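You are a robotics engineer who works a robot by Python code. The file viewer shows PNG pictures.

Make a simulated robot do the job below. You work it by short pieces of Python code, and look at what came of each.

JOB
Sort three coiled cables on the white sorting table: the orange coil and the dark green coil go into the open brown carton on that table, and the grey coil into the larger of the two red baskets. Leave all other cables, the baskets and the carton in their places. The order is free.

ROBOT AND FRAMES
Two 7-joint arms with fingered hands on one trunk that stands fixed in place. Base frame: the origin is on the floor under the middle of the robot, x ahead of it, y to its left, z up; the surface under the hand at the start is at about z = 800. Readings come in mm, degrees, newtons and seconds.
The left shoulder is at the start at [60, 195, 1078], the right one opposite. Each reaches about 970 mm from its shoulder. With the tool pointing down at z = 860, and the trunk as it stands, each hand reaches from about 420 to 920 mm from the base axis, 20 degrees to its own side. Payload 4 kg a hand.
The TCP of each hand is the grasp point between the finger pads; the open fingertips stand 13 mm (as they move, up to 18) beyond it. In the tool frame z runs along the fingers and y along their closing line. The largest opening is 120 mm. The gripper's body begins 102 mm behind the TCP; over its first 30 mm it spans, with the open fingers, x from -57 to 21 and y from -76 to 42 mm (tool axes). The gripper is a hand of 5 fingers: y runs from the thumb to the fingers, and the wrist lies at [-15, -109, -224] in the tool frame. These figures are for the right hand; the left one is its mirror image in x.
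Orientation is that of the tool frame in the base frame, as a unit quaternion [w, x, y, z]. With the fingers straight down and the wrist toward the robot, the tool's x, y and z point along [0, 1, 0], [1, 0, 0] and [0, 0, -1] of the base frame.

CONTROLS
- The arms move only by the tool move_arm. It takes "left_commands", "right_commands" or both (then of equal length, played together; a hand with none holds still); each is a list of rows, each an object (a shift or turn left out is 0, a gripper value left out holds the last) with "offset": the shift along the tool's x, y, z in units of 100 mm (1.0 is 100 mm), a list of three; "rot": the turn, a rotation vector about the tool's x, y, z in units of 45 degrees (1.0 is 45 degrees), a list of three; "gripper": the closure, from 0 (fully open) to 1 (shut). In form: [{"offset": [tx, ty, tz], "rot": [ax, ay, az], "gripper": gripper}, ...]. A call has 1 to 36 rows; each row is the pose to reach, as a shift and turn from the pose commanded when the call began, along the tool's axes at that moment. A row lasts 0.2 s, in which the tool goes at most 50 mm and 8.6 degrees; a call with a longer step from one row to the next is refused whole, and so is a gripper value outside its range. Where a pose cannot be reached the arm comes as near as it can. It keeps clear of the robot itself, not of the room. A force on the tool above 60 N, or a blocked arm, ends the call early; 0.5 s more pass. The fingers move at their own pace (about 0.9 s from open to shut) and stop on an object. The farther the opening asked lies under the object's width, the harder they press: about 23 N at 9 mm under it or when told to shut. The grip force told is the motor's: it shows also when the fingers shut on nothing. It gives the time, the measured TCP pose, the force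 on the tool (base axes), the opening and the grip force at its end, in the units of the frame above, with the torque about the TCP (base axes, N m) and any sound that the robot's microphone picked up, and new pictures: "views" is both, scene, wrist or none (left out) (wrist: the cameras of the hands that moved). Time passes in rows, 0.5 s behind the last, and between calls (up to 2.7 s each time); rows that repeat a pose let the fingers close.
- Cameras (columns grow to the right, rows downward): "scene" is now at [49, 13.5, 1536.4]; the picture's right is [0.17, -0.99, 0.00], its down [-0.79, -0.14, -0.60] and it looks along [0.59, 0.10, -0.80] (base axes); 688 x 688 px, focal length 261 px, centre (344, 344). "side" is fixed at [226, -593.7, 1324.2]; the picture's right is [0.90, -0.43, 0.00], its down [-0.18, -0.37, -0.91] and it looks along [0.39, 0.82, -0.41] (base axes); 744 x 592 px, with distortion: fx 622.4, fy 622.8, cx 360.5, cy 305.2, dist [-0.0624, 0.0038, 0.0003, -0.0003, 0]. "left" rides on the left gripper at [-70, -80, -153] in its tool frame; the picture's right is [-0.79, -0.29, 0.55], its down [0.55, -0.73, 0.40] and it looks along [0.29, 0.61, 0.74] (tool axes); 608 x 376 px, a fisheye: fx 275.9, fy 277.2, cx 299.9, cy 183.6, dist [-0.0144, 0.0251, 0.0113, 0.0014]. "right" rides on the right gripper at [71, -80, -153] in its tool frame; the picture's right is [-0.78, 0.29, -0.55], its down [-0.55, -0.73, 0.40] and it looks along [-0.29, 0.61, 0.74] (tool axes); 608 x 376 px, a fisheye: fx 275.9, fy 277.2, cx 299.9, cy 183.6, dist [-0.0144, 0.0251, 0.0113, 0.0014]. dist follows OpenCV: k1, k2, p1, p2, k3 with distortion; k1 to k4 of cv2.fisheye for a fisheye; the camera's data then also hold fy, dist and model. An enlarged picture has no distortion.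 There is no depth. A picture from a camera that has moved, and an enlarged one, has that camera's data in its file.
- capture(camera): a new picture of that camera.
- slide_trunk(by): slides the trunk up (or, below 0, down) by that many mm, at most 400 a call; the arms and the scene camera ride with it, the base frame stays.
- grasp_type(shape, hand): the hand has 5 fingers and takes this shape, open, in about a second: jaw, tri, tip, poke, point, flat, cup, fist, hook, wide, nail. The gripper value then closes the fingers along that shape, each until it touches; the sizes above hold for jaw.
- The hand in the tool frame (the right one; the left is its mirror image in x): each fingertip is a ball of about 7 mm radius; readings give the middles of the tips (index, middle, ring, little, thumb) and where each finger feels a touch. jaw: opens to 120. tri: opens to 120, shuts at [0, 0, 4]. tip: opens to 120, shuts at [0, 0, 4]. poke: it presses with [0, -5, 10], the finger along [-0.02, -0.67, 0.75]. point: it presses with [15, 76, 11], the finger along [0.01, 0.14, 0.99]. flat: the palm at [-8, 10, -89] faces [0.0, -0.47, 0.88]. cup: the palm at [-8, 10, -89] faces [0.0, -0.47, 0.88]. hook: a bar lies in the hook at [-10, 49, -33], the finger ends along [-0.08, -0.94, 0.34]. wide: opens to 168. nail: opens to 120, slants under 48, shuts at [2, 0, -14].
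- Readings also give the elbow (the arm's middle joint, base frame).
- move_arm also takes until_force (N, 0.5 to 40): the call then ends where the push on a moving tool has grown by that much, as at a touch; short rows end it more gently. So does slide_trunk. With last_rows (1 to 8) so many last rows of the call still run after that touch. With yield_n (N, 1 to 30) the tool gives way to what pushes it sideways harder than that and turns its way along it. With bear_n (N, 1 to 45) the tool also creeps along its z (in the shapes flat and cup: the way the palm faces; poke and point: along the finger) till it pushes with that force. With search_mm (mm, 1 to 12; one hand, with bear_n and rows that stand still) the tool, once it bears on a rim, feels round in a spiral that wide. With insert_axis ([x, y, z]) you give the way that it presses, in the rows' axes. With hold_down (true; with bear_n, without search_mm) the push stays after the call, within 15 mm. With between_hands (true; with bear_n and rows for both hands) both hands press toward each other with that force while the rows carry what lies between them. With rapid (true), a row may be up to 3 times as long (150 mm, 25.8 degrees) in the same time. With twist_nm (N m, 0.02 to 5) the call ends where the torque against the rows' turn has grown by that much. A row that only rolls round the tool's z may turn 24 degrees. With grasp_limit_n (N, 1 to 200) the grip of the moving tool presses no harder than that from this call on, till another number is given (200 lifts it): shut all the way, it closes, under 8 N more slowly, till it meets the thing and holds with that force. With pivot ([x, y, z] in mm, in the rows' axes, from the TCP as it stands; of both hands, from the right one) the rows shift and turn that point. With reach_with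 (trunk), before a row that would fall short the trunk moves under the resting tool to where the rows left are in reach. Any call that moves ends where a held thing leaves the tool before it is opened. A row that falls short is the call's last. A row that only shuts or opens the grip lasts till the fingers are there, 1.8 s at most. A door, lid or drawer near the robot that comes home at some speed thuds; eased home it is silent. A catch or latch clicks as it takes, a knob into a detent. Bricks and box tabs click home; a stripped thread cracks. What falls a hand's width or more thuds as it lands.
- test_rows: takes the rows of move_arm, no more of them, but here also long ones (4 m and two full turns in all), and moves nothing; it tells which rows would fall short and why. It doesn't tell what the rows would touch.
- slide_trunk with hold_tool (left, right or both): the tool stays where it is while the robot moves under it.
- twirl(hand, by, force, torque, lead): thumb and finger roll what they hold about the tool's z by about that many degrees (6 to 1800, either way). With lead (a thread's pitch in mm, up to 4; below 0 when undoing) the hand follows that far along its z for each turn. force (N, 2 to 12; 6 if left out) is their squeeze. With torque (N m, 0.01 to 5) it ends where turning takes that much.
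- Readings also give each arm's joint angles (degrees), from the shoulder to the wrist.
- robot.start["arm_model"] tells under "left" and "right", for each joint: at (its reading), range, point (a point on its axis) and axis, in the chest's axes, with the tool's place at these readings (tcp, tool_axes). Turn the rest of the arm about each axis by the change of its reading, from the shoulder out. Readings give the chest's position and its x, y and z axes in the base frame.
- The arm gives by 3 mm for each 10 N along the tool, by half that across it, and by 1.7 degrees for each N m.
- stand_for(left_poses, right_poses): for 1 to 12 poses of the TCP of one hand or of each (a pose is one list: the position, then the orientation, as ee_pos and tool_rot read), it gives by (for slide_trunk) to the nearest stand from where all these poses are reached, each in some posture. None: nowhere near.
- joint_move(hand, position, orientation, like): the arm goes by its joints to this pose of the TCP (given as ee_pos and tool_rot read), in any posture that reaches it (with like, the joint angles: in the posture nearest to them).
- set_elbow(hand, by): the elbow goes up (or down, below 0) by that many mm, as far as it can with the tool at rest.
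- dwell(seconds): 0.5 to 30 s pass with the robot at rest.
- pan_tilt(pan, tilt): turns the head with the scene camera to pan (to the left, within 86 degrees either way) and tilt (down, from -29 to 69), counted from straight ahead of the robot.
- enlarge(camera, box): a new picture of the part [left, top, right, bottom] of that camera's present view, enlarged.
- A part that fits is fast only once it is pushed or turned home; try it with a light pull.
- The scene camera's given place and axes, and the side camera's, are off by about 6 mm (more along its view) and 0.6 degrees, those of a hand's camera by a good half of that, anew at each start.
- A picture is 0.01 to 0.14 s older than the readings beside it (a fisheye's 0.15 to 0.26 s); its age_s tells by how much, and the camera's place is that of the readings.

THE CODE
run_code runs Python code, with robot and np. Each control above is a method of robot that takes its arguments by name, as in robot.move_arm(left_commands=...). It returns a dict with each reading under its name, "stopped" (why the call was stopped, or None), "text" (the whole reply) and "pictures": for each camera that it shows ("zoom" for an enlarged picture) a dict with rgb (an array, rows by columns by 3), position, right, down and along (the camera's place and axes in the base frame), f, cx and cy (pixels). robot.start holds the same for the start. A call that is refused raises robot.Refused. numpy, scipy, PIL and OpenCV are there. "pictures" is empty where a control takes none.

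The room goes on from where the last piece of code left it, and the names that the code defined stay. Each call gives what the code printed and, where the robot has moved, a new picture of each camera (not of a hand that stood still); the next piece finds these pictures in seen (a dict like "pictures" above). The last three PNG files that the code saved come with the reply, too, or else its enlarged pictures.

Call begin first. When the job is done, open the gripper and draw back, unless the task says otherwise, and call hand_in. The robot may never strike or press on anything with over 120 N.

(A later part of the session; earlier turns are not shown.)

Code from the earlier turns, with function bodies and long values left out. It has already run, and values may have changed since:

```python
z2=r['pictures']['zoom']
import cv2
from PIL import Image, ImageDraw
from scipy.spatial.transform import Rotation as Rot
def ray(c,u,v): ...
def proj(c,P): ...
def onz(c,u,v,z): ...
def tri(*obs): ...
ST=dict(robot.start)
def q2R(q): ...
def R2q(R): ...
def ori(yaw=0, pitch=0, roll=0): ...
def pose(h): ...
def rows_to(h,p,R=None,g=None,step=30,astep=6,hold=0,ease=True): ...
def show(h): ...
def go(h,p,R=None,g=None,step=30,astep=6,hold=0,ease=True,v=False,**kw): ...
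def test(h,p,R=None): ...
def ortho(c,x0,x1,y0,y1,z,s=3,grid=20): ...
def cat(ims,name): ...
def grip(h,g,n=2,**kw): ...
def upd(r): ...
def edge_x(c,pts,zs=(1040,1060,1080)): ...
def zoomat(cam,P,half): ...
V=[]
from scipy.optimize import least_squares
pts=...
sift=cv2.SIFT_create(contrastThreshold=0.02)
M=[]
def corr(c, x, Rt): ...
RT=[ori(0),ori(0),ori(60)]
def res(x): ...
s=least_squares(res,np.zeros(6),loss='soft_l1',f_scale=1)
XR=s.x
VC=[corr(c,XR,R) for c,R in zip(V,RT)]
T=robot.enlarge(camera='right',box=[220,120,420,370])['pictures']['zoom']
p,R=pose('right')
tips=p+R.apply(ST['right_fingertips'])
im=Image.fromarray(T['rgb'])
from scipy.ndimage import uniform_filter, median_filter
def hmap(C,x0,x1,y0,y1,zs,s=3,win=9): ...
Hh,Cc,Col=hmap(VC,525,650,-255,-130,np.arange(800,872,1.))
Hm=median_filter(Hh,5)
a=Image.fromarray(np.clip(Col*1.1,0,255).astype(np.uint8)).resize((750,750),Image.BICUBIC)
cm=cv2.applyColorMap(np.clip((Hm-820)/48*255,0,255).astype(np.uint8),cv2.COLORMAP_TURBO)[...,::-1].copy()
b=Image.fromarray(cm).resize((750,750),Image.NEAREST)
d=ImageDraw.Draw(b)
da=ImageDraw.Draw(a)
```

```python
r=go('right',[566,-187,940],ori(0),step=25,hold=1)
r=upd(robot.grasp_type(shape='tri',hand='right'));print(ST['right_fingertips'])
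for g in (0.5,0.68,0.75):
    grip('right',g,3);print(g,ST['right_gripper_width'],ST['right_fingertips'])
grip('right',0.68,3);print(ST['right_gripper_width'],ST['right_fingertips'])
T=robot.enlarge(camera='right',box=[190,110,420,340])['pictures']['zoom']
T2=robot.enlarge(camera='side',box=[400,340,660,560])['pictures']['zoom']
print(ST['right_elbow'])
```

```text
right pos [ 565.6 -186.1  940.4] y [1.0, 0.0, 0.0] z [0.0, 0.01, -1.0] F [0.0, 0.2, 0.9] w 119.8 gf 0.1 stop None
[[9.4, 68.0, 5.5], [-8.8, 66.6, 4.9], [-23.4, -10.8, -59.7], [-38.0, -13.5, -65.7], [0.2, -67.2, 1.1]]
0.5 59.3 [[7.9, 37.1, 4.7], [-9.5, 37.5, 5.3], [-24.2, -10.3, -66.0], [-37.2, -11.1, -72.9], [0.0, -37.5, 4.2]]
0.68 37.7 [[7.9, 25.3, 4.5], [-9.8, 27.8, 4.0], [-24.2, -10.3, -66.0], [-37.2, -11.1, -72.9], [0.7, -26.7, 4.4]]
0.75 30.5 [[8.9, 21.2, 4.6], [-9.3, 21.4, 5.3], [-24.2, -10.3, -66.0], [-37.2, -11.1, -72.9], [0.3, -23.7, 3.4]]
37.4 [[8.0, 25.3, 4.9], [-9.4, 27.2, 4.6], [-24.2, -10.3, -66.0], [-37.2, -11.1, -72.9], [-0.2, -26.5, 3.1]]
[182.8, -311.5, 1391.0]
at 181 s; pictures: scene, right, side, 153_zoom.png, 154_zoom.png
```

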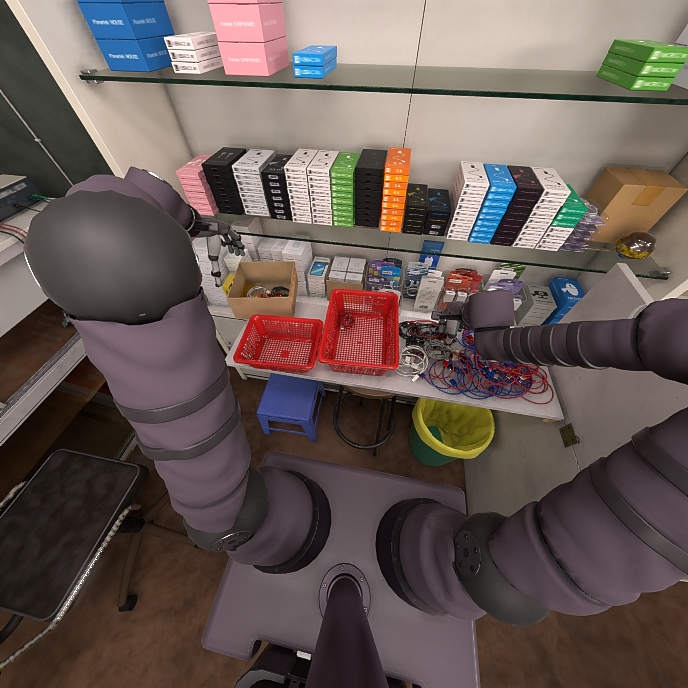

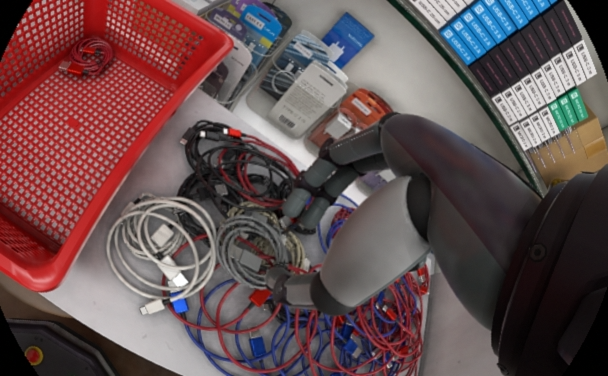

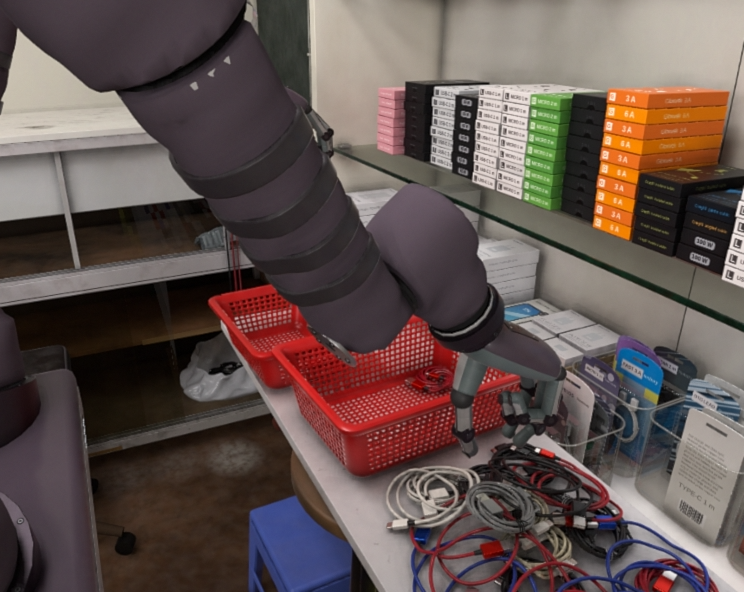

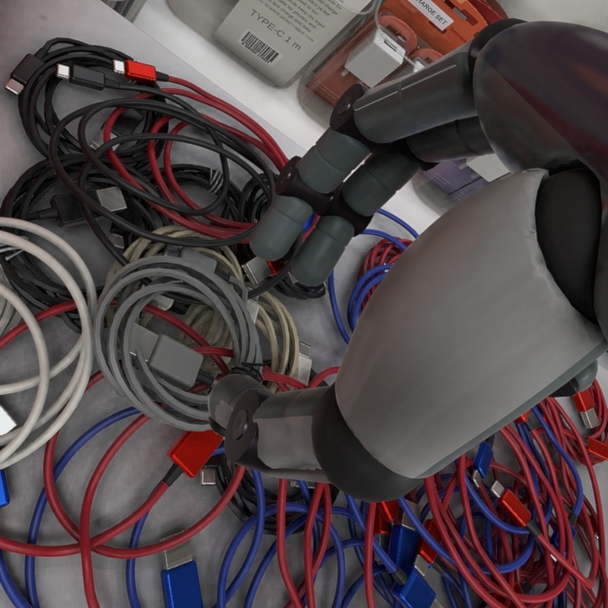

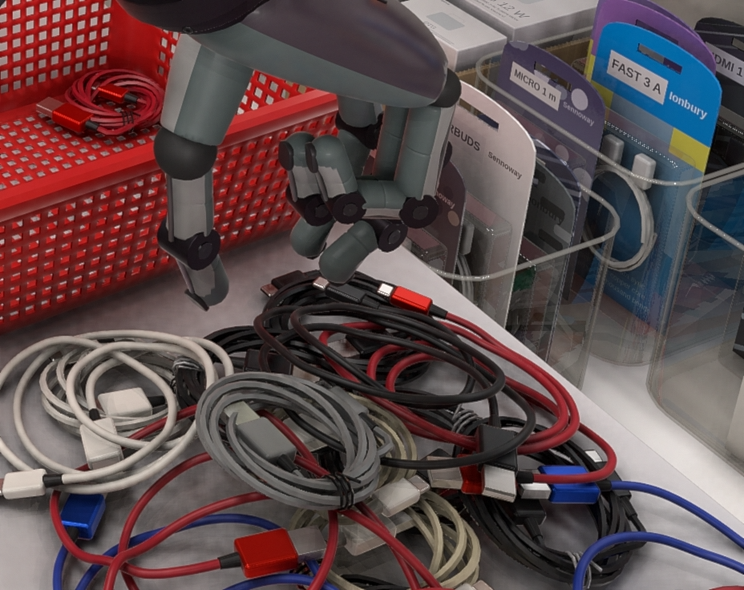

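```python
Rp=ori(0,5)
r=go('right',[564,-190,885],Rp,step=10,hold=3,until_force=3)
upd(robot.dwell(seconds=0.5))
def look():
    T=robot.enlarge(camera='right',box=[205,150,375,320])['pictures']['zoom']
    p,R=pose('right');Tc=corr(T,XR,R);tips=p+R.apply(ST['right_fingertips']);print(tips[[0,1,4]],ST.get('right_touch'))
    im=ortho(Tc,520,640,-250,-130,856,5,grid=10);d=ImageDraw.Draw(im)
    for t in tips[[0,1,4]]:
        u,v=(-130-t[1])*5,(640-t[0])*5;d.ellipse([u-35,v-35,u+35,v+35],outline=(0,255,0))
    cat([Image.fromarray(T['rgb']),im],'o.png')
    T2=robot.enlarge(camera='side',box=[440,430,590,560])['pictures']['zoom'];Image.fromarray(T2['rgb']).save('s.png')
    return Tc
T5=look()
```

```text
right pos [ 565.6 -189.1  884.3] y [1.0, -0.0, 0.09] z [0.09, 0.0, -1.0] F [-0.6, -0.2, -0.8] w 37.4 gf 0.0 stop None
[[ 591.3 -181.2  881.7]
 [ 593.2 -198.6  882.1]
 [ 539.6 -189.4  878.9]] None
at 188 s; pictures: scene, right, side, o.png, s.png
```

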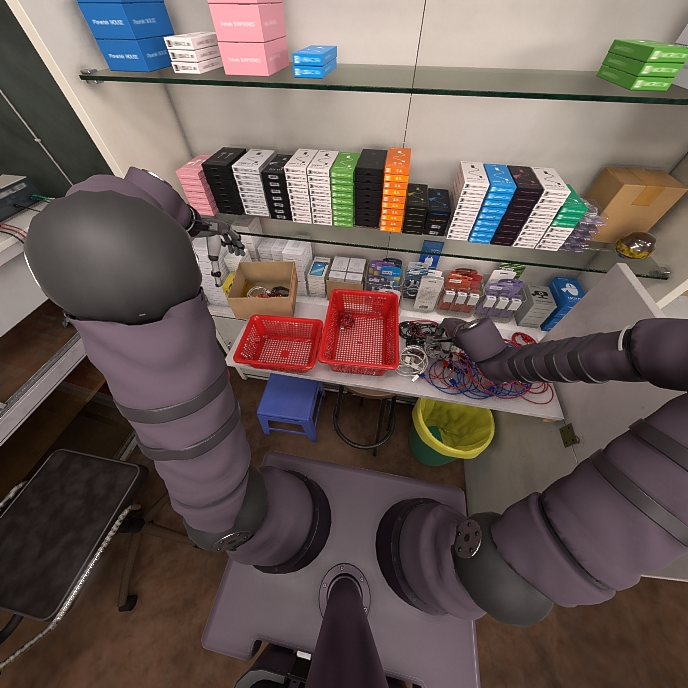

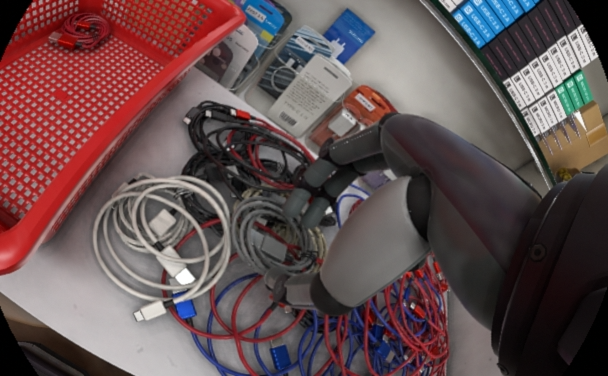

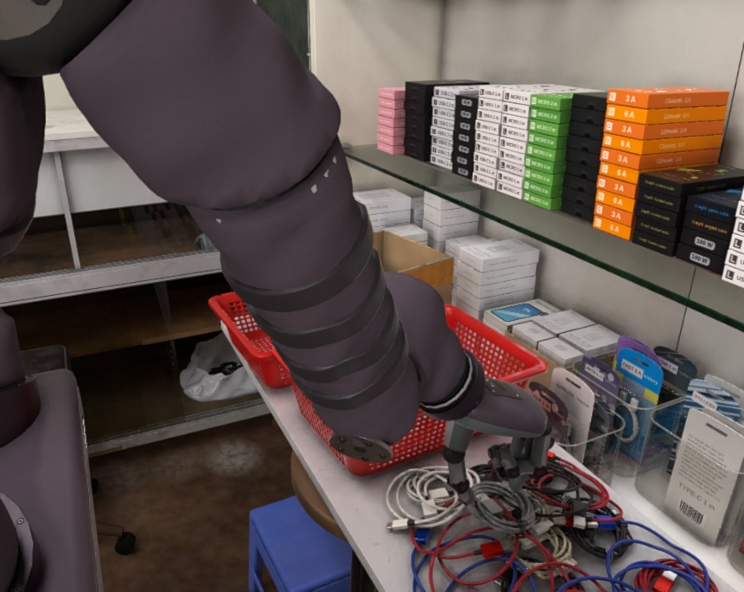

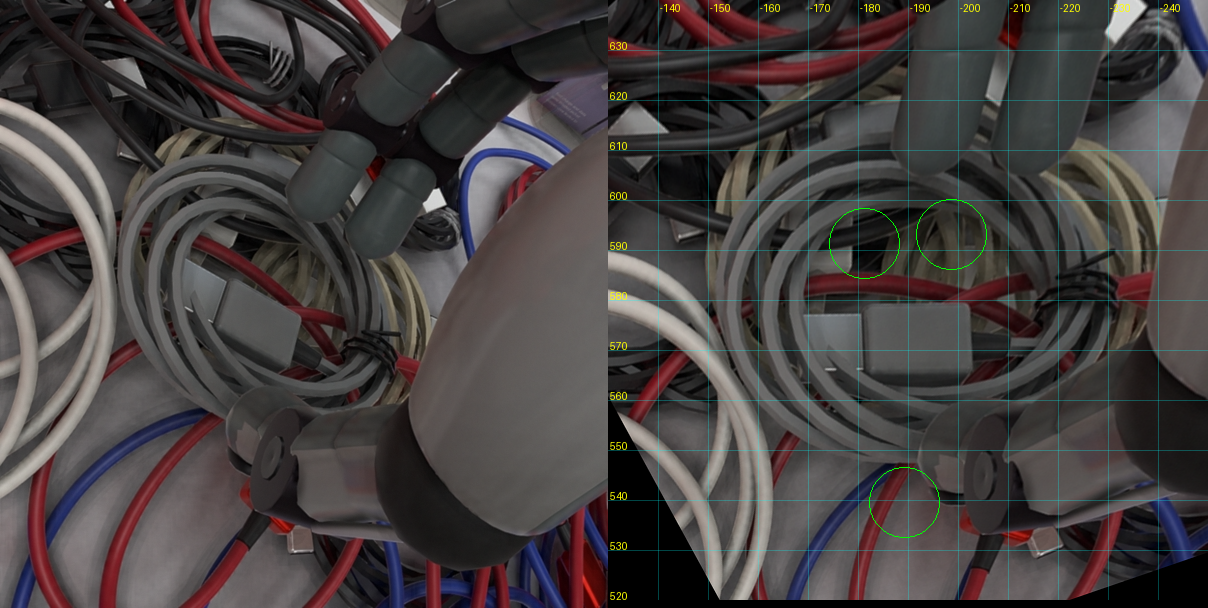

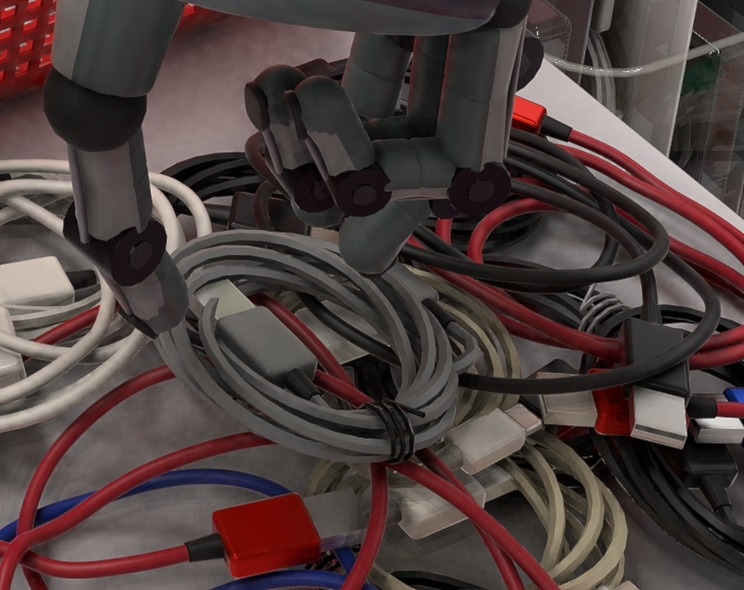

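```python
for k,uv in [('gusb',(255,323)),('tie',(372,352))]:
    for sel in ([0,1,2],[1],[2],[0]):
        print(k,sel,*tri((T5,*uv),*[(VC[i],*pts[k][i]) for i in sel]))
# bundle with the new view
Vall=V+[robot.enlarge(camera='right',box=[150,120,390,360])['pictures']['zoom']]
RT=[ori(0),ori(0),ori(60),Rp]
F=[sift.detectAndCompute(cv2.cvtColor(c['rgb'],cv2.COLOR_RGB2GRAY),None) for c in Vall]
for i,j in [(0,3),(1,3),(2,3)]:
    ms=cv2.BFMatcher().knnMatch(F[i][1],F[j][1],k=2);n=0
    for a,b in ms:
        if a.distance<0.75*b.distance:
            pa=F[i][0][a.queryIdx].pt;pb=F[j][0][a.trainIdx].pt
            P,e=tri((Vall[i],*pa),(Vall[j],*pb))
            if e.max()<4 and 780<P[2]<890: M.append((i,pa,j,pb,e.max()));n+=1
    print(i,j,n)
V=Vall
s=least_squares(res,np.zeros(6),loss='soft_l1',f_scale=1);print(np.round(s.x,2).tolist(),np.median(abs(res(s.x)[:-6]))*3)
VC2=[corr(c,s.x,R) for c,R in zip(V,RT)]
cat([ortho(VC2[i],530,640,-245,-135,854,4.5,grid=10) for i in (1,2,3)],'o.png')
```

```text
gusb [0, 1, 2] [ 572.8 -191.6  855.9] [1.2 0.5 0.9 0.8]
gusb [1] [ 573.6 -193.1  851.9] [0.3 0.3]
gusb [2] [ 572.9 -191.4  855.2] [0.9 0.9]
gusb [0] [ 572.9 -191.5  854.6] [0.7 0.7]
tie [0, 1, 2] [ 583.3 -225.1  855.5] [1.8 0.8 0.7 1.3]
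tie [1] [ 584.1 -227.5  850.7] [0.1 0.1]
tie [2] [ 583.3 -224.9  854.8] [1.5 1.5]
tie [0] [ 583.9 -225.7  852.9] [1.2 1.2]
0 3 44
1 3 32
2 3 21
[-0.51, 0.47, 1.52, 0.31, 0.07, 0.61] 0.5877537681553596
at 190 s; pictures: o.png
```

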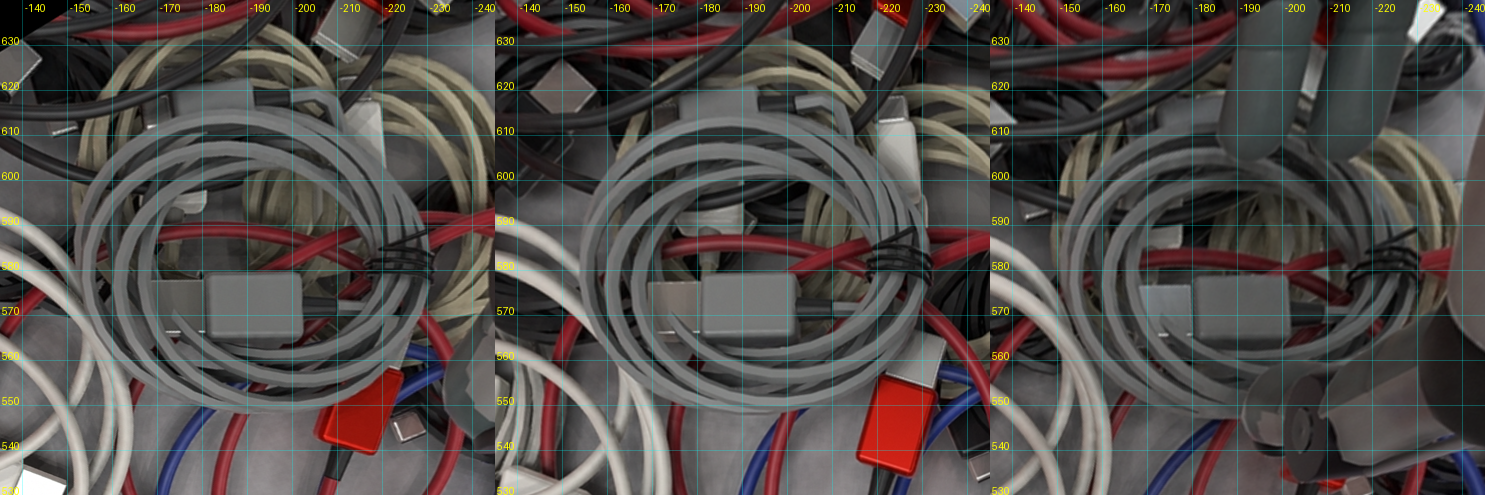

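```python
XR=s.x
r=go('right',[563,-190,868],Rp,step=4,hold=3,until_force=2)
if not r['stopped']: r=go('right',[563,-190,853.5],Rp,step=2,ease=False,hold=2,until_force=1.5)
upd(robot.dwell(seconds=0.5));show('right')
T6=look()
```

```text
right pos [ 561.5 -190.5  868.7] y [1.0, -0.0, 0.09] z [0.09, 0.0, -1.0] F [0.4, 0.7, 1.1] w 37.4 gf 0.1 stop None
right pos [ 561.8 -189.9  852.8] y [1.0, 0.0, 0.09] z [0.09, -0.01, -1.0] F [-0.1, 0.4, -0.2] w 37.4 gf 0.1 stop None
right pos [ 561.8 -189.9  852.8] y [1.0, 0.0, 0.09] z [0.09, -0.01, -1.0] F [-0.6, 0.0, 0.1] w 37.4 gf 0.0 stop None
[[ 587.4 -181.9  850.1]
 [ 589.3 -199.3  850.8]
 [ 535.7 -190.2  847.3]] None
at 200 s; pictures: scene, right, side, o.png, s.png
```

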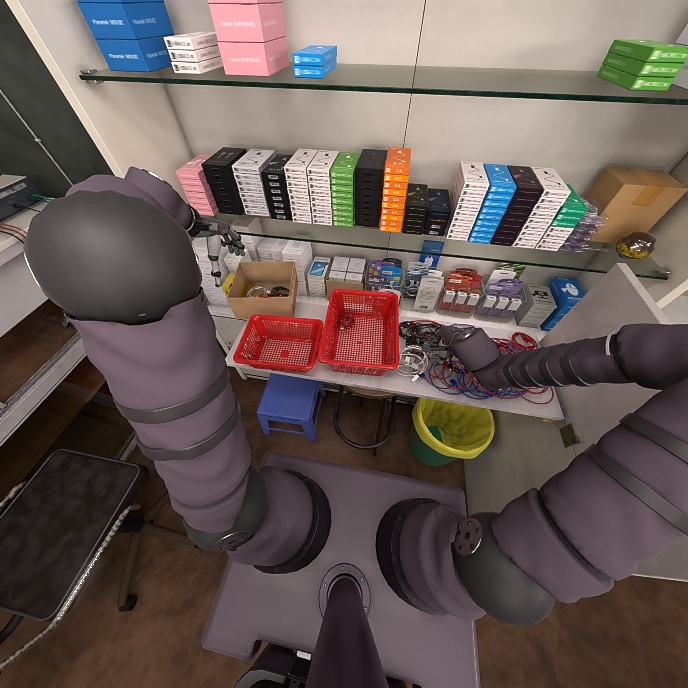

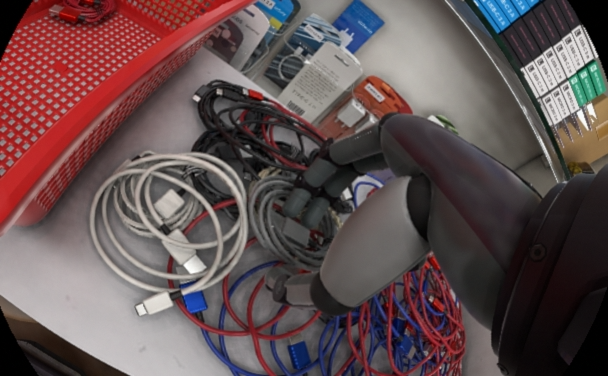

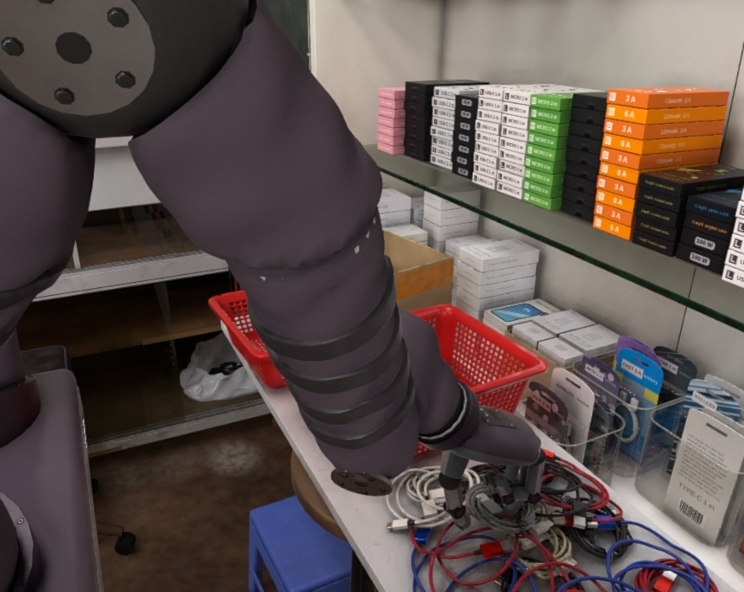

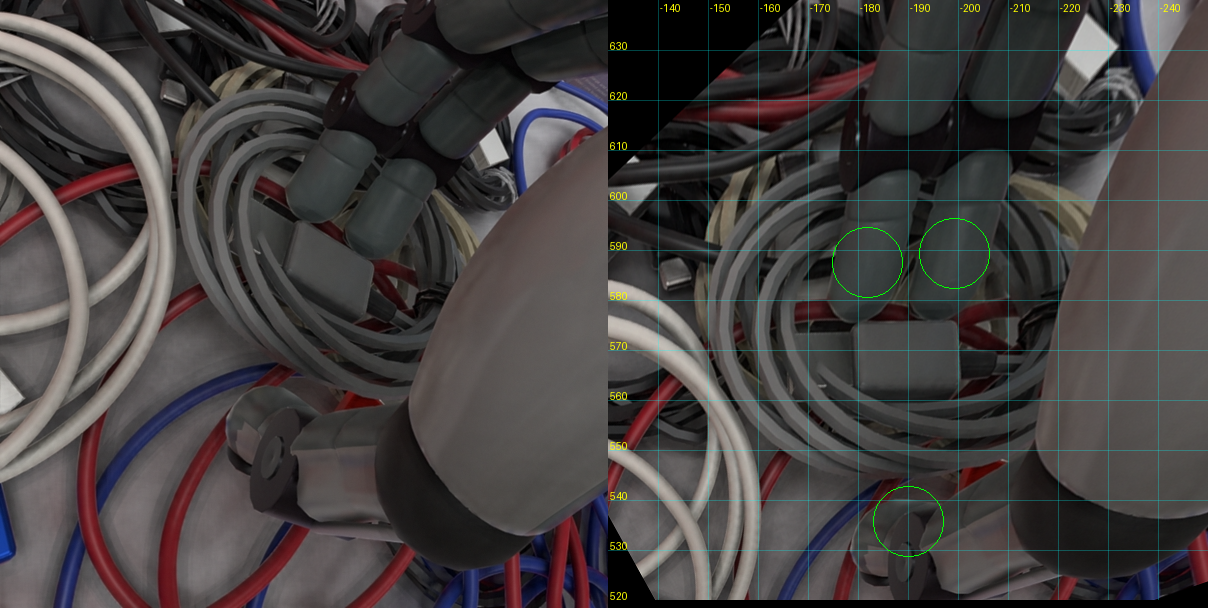

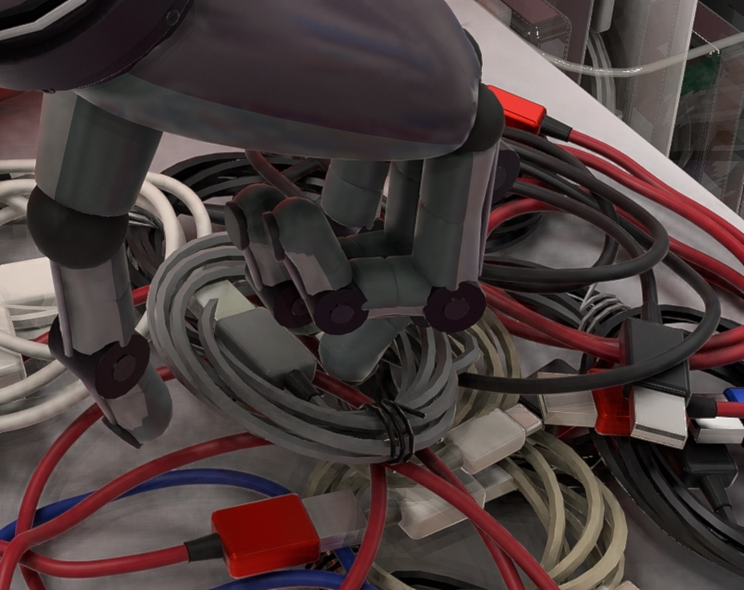

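```python
r=upd(robot.move_arm(right_commands=[{'offset':[0,0,0.01*i]} for i in (1,2,3,3)],until_force=1.5));show('right');print(ST.get('right_touch'))
r=grip('right',0.95,6,grasp_limit_n=7);show('right');print(ST['right_fingertips'],ST.get('right_touch'))
upd(robot.dwell(seconds=1));show('right')
T7=look()
```

```text
right pos [ 561.7 -190.9  851. ] y [1.0, 0.0, 0.09] z [0.09, -0.01, -1.0] F [-0.6, 0.7, 0.4] w 38.7 gf 0.1 stop None
[None, [-10.0, 44.4, 2.0], None, None, None]
right pos [ 561.8 -190.9  850.9] y [1.0, 0.0, 0.09] z [0.09, -0.01, -1.0] F [0.1, -0.3, 1.5] w 25.1 gf 6.3 stop None
[[9.4, 19.5, 4.6], [-8.7, 19.7, 5.2], [-23.5, -6.4, -77.4], [-38.5, -6.6, -84.7], [-0.1, -20.9, 3.9]] [[9.5, 14.0, 4.1], [-7.9, 16.3, 4.0], None, None, [-0.2, -17.1, 0.4]]
right pos [ 561.7 -190.9  850.9] y [1.0, 0.0, 0.09] z [0.09, -0.01, -1.0] F [0.3, -1.0, 1.0] w 25.1 gf 6.6 stop None
[[ 581.5 -181.5  848. ]
 [ 581.8 -199.6  847.6]
 [ 541.2 -191.1  845.1]] [[8.8, 13.7, 3.6], [-7.8, 14.6, 3.7], None, None, [0.1, -17.1, -0.4]]
at 209 s; pictures: scene, right, side, o.png, s.png
```

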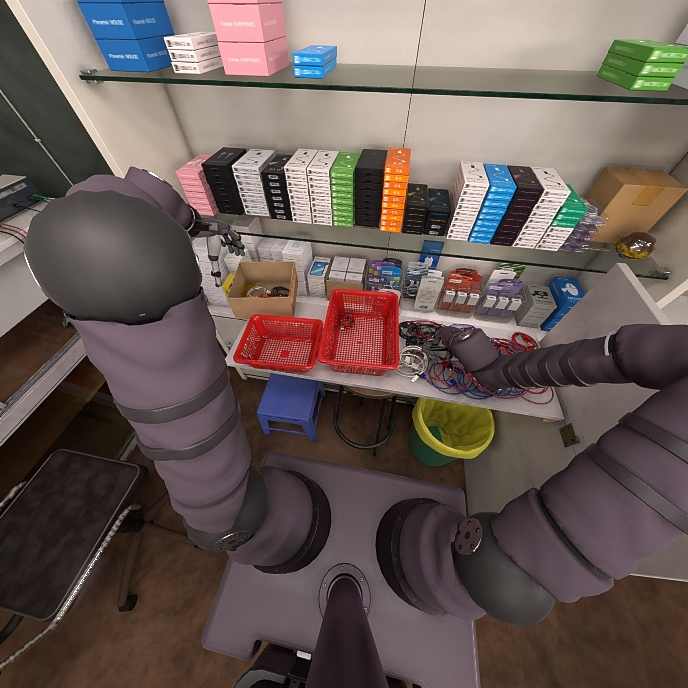

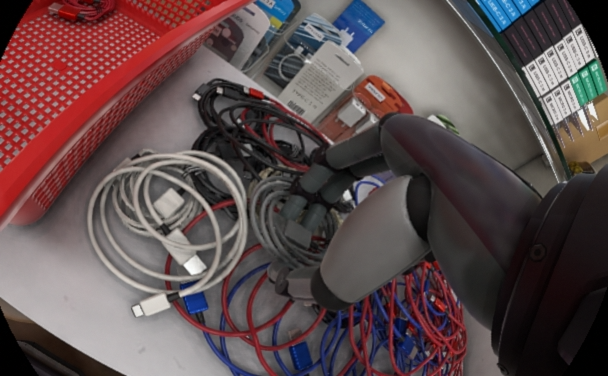

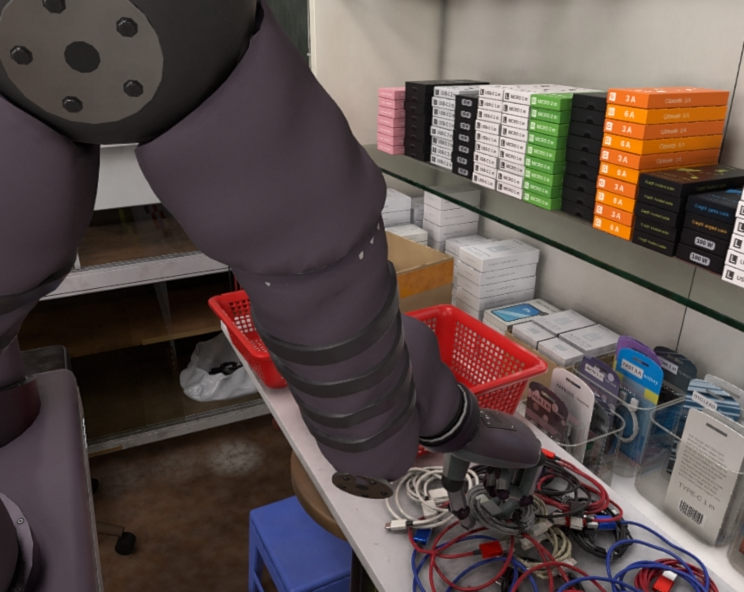

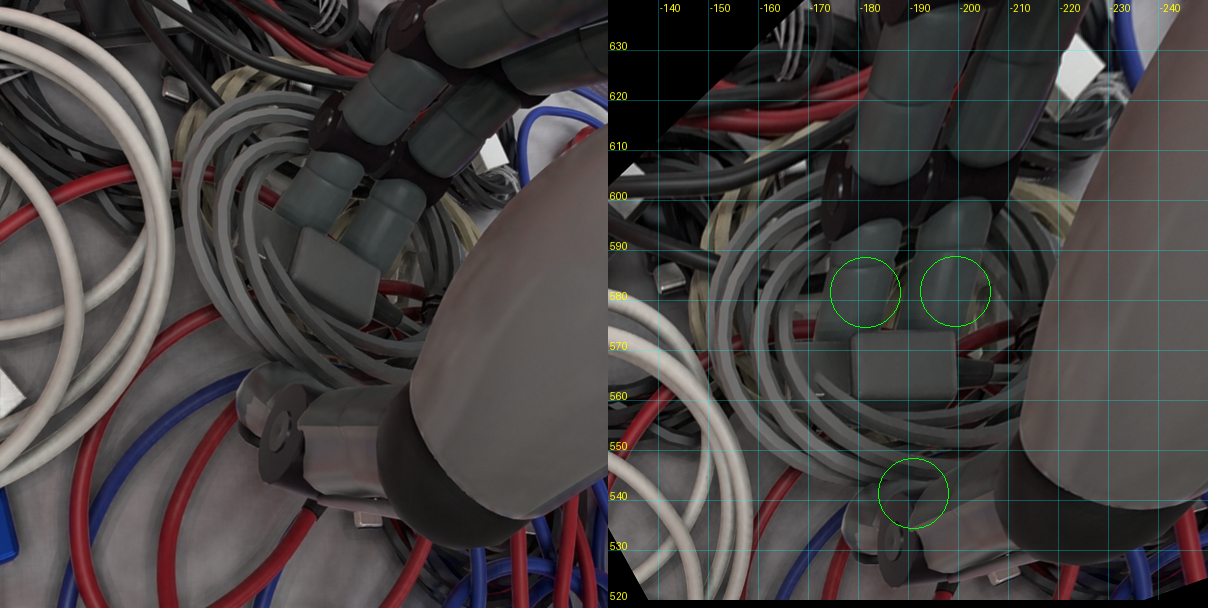

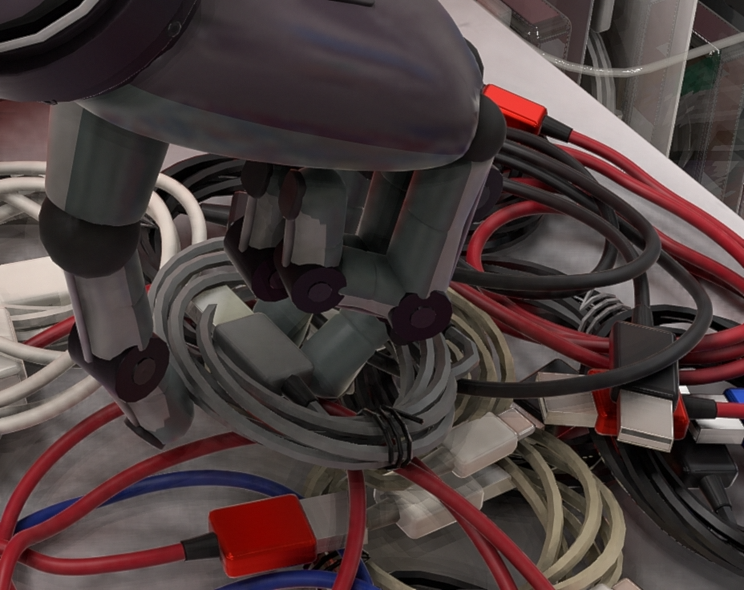

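```python
p,R=pose('right')
r=go('right',p+[-3,0,12],R,step=2,hold=2);print(ST.get('right_touch'))
T7=look()
```

```text
right pos [ 559.9 -191.2  861.9] y [1.0, 0.0, 0.09] z [0.09, -0.01, -1.0] F [-0.7, 0.2, -0.3] w 25.0 gf 7.7 stop None
[[9.0, 14.4, 3.8], [-8.8, 15.1, 4.9], None, None, [0.2, -17.0, 0.1]]
[[ 579.7 -181.8  859. ]
 [ 580.  -199.9  858.5]
 [ 539.7 -190.9  855.7]] [[9.0, 14.4, 3.8], [-8.8, 15.1, 4.9], None, None, [0.2, -17.0, 0.1]]
at 215 s; pictures: scene, right, side, o.png, s.png
```

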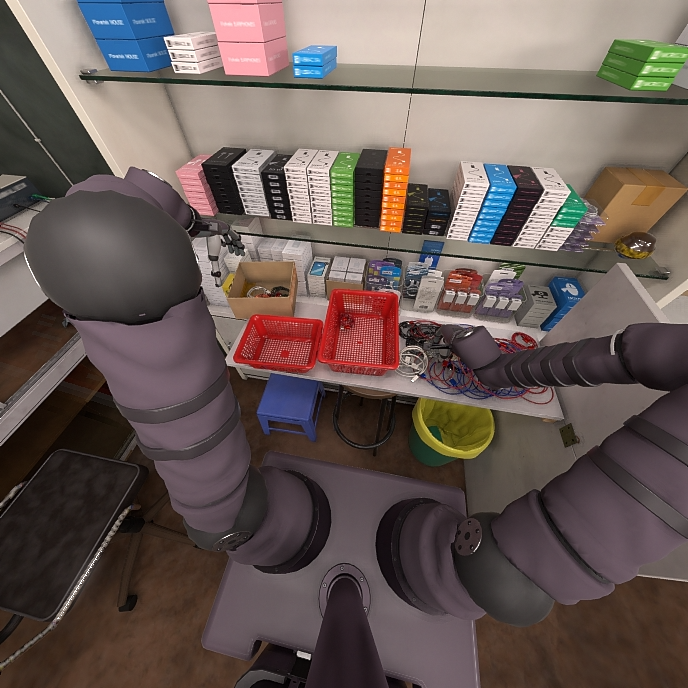

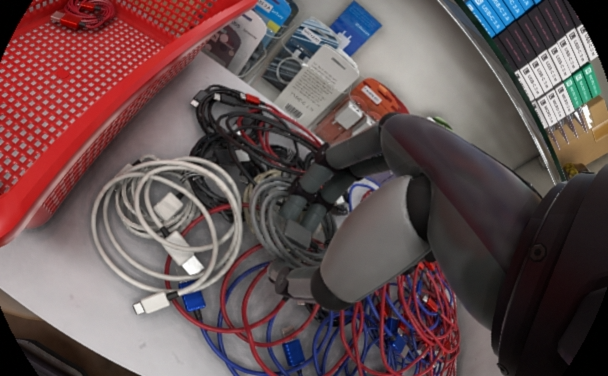

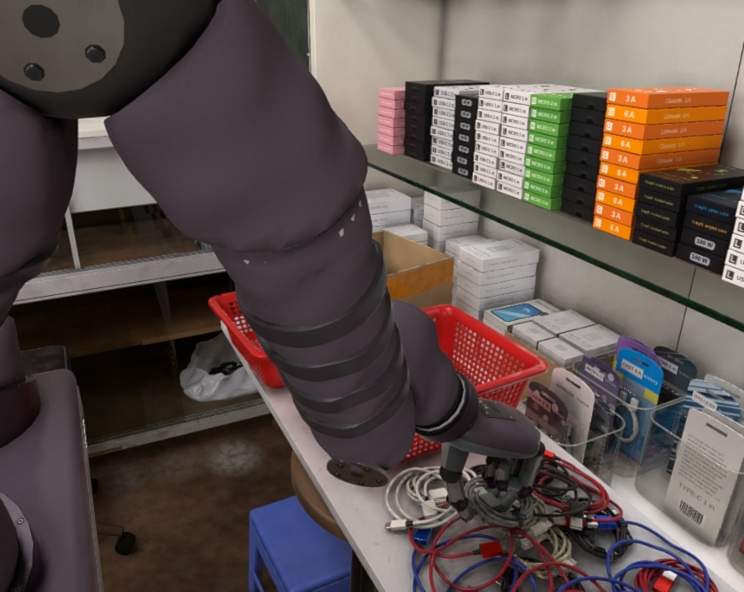

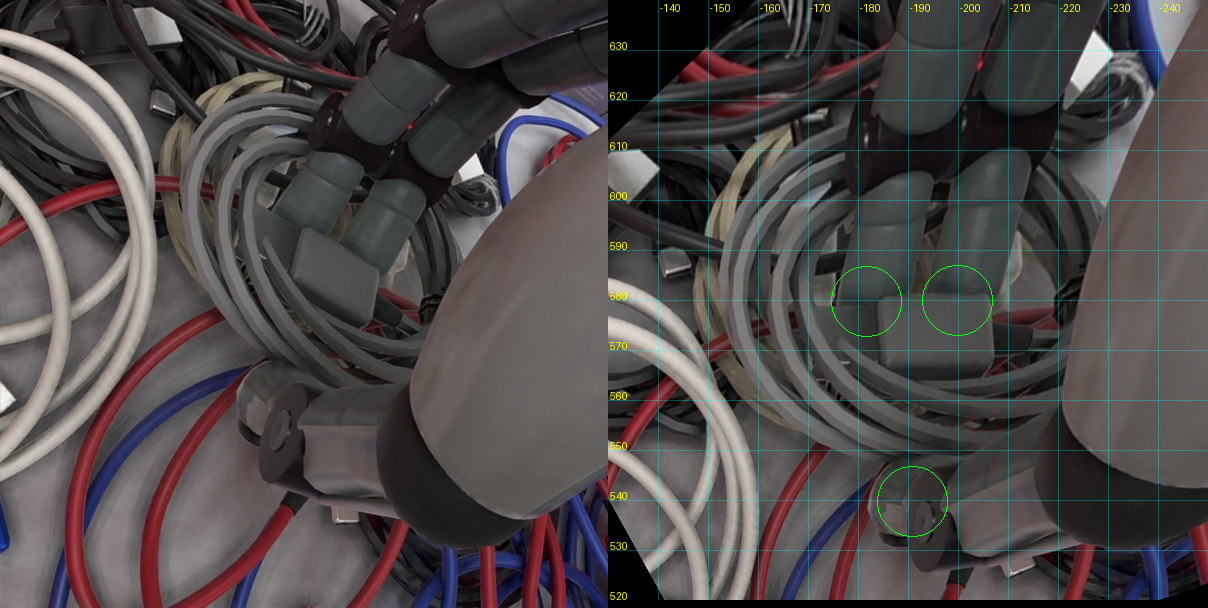

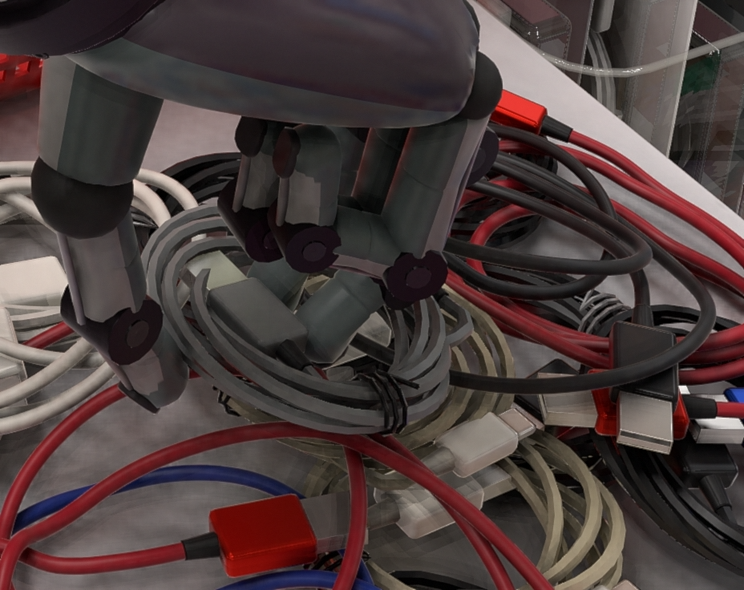

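```python
p,R=pose('right')
r=go('right',p+[-10,0,4],R,step=2);
r=go('right',p+[-14,0,45],R,step=5,hold=2);print(ST.get('right_touch'))
T=robot.enlarge(camera='right',box=[150,80,400,330])['pictures']['zoom']
T2=robot.enlarge(camera='side',box=[360,410,660,592])['pictures']['zoom']
Image.fromarray(T['rgb']).save('t.png');Image.fromarray(np.concatenate([T2['rgb'],z2['rgb']],1)).save('s.png')
```

```text
right pos [ 551.  -192.6  865.5] y [1.0, 0.0, 0.09] z [0.09, -0.01, -1.0] F [0.7, 0.9, 0.8] w 25.0 gf 7.4 stop None
right pos [ 544.8 -188.7  909.2] y [1.0, 0.0, 0.09] z [0.09, -0.01, -1.0] F [0.7, -0.1, -0.1] w 25.0 gf 7.1 stop None
[[9.3, 13.9, 4.9], [-9.4, 15.3, 3.7], None, None, [-0.9, -16.8, 0.4]]
at 223 s; pictures: scene, right, side, t.png, s.png
```

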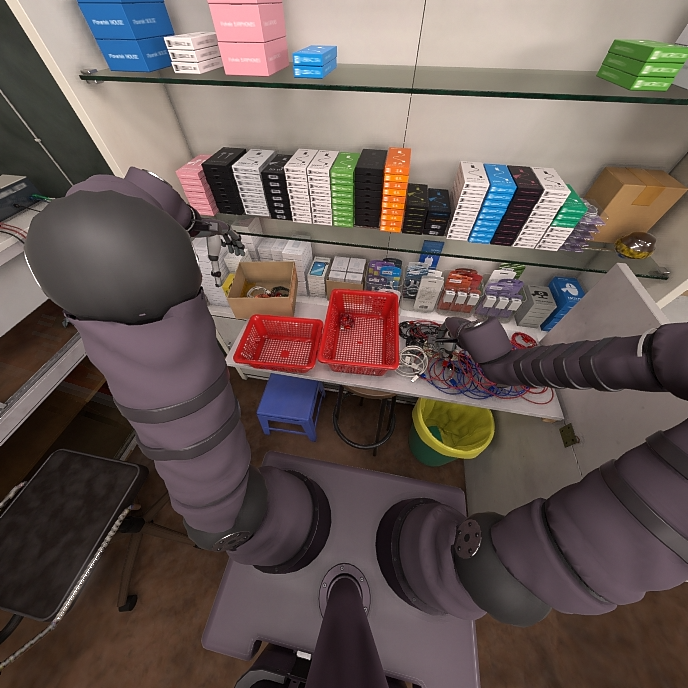

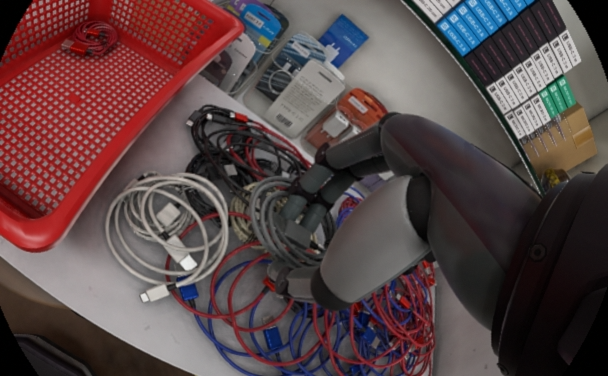

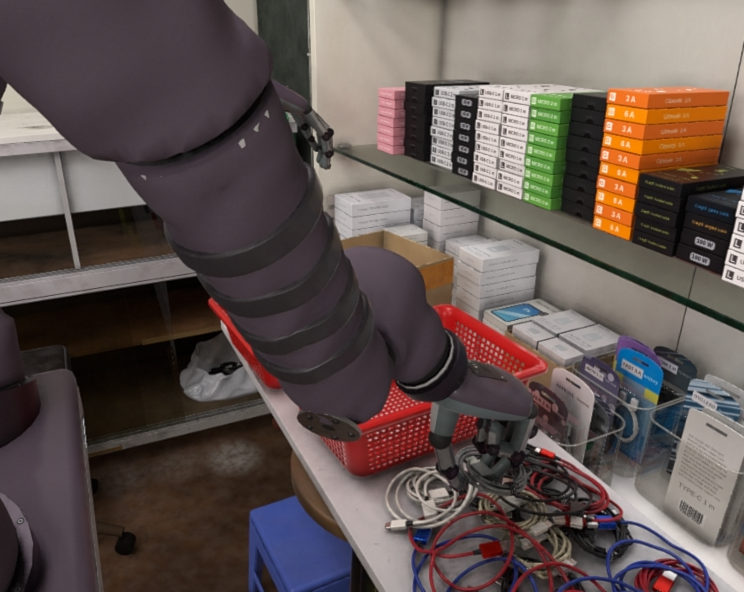

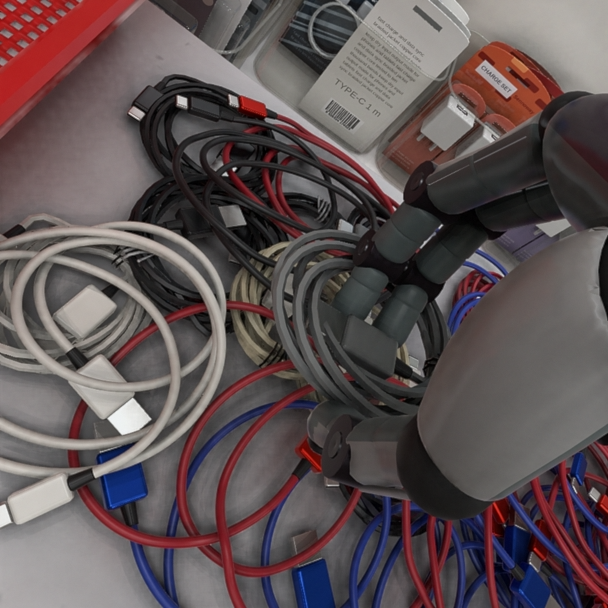

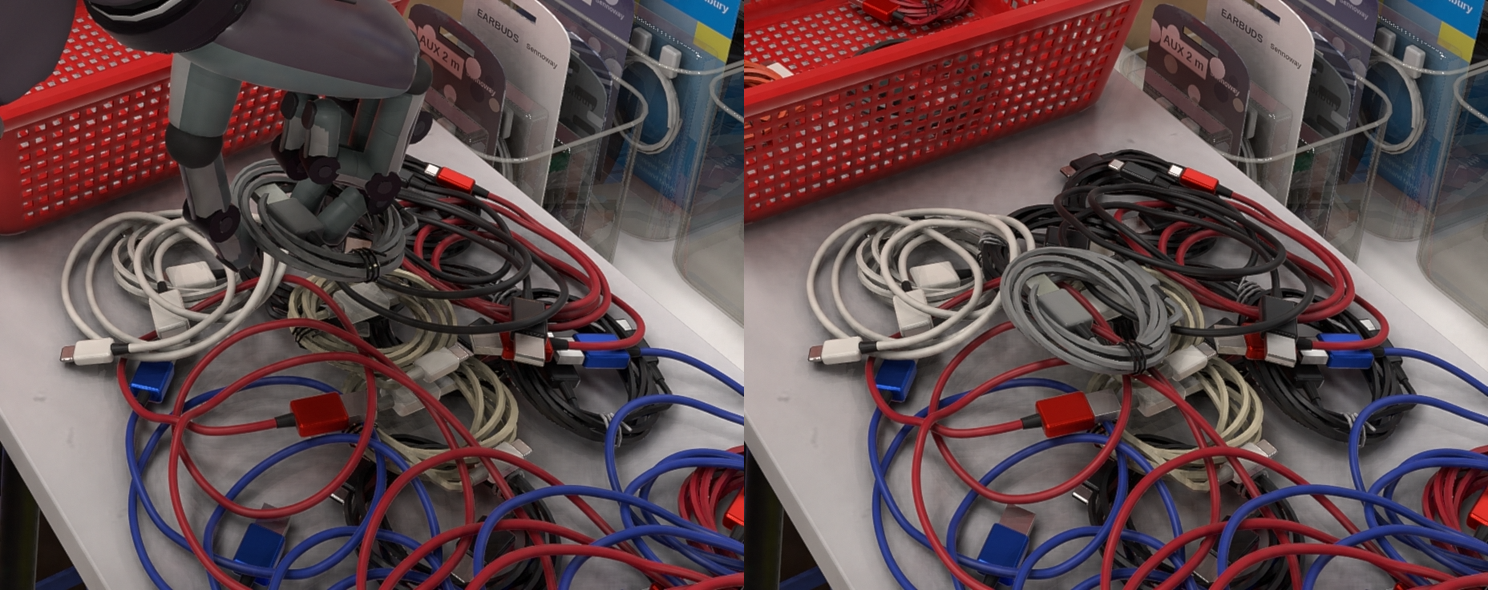

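```python
Rb=ori(15,4)
r=go('right',[545,-185,970],Rp,step=12)
if not r['stopped']: r=go('right',[588,45,970],Rb,step=15,astep=4,hold=1)
if not r['stopped']: r=go('right',[588,45,870],Rb,step=10,until_force=3,hold=1)
print(ST.get('right_touch'),ST['right_elbow'],ST['left_elbow'])
T2=robot.enlarge(camera='side',box=[200,210,570,490])['pictures']['zoom']
```

```text
right pos [ 544.  -184.7  968.8] y [1.0, 0.0, 0.09] z [0.09, 0.0, -1.0] F [0.2, 0.9, -0.8] w 24.9 gf 7.2 stop None
right pos [587.2  43.8 971.3] y [0.96, 0.26, 0.06] z [0.06, 0.02, -1.0] F [0.2, 0.6, -0.4] w 24.9 gf 7.0 stop None
right pos [589.8  45.5 867.4] y [0.96, 0.26, 0.07] z [0.07, 0.02, -1.0] F [-0.2, -0.6, -0.5] w 24.9 gf 6.6 stop None
[[8.3, 14.3, 3.6], [-9.0, 15.4, 4.6], None, None, [-0.8, -16.1, 1.5]] [321.6, -250.3, 1311.1] [182.0, 210.7, 1411.7]
at 238 s; pictures: scene, right, side, 186_zoom.png
```

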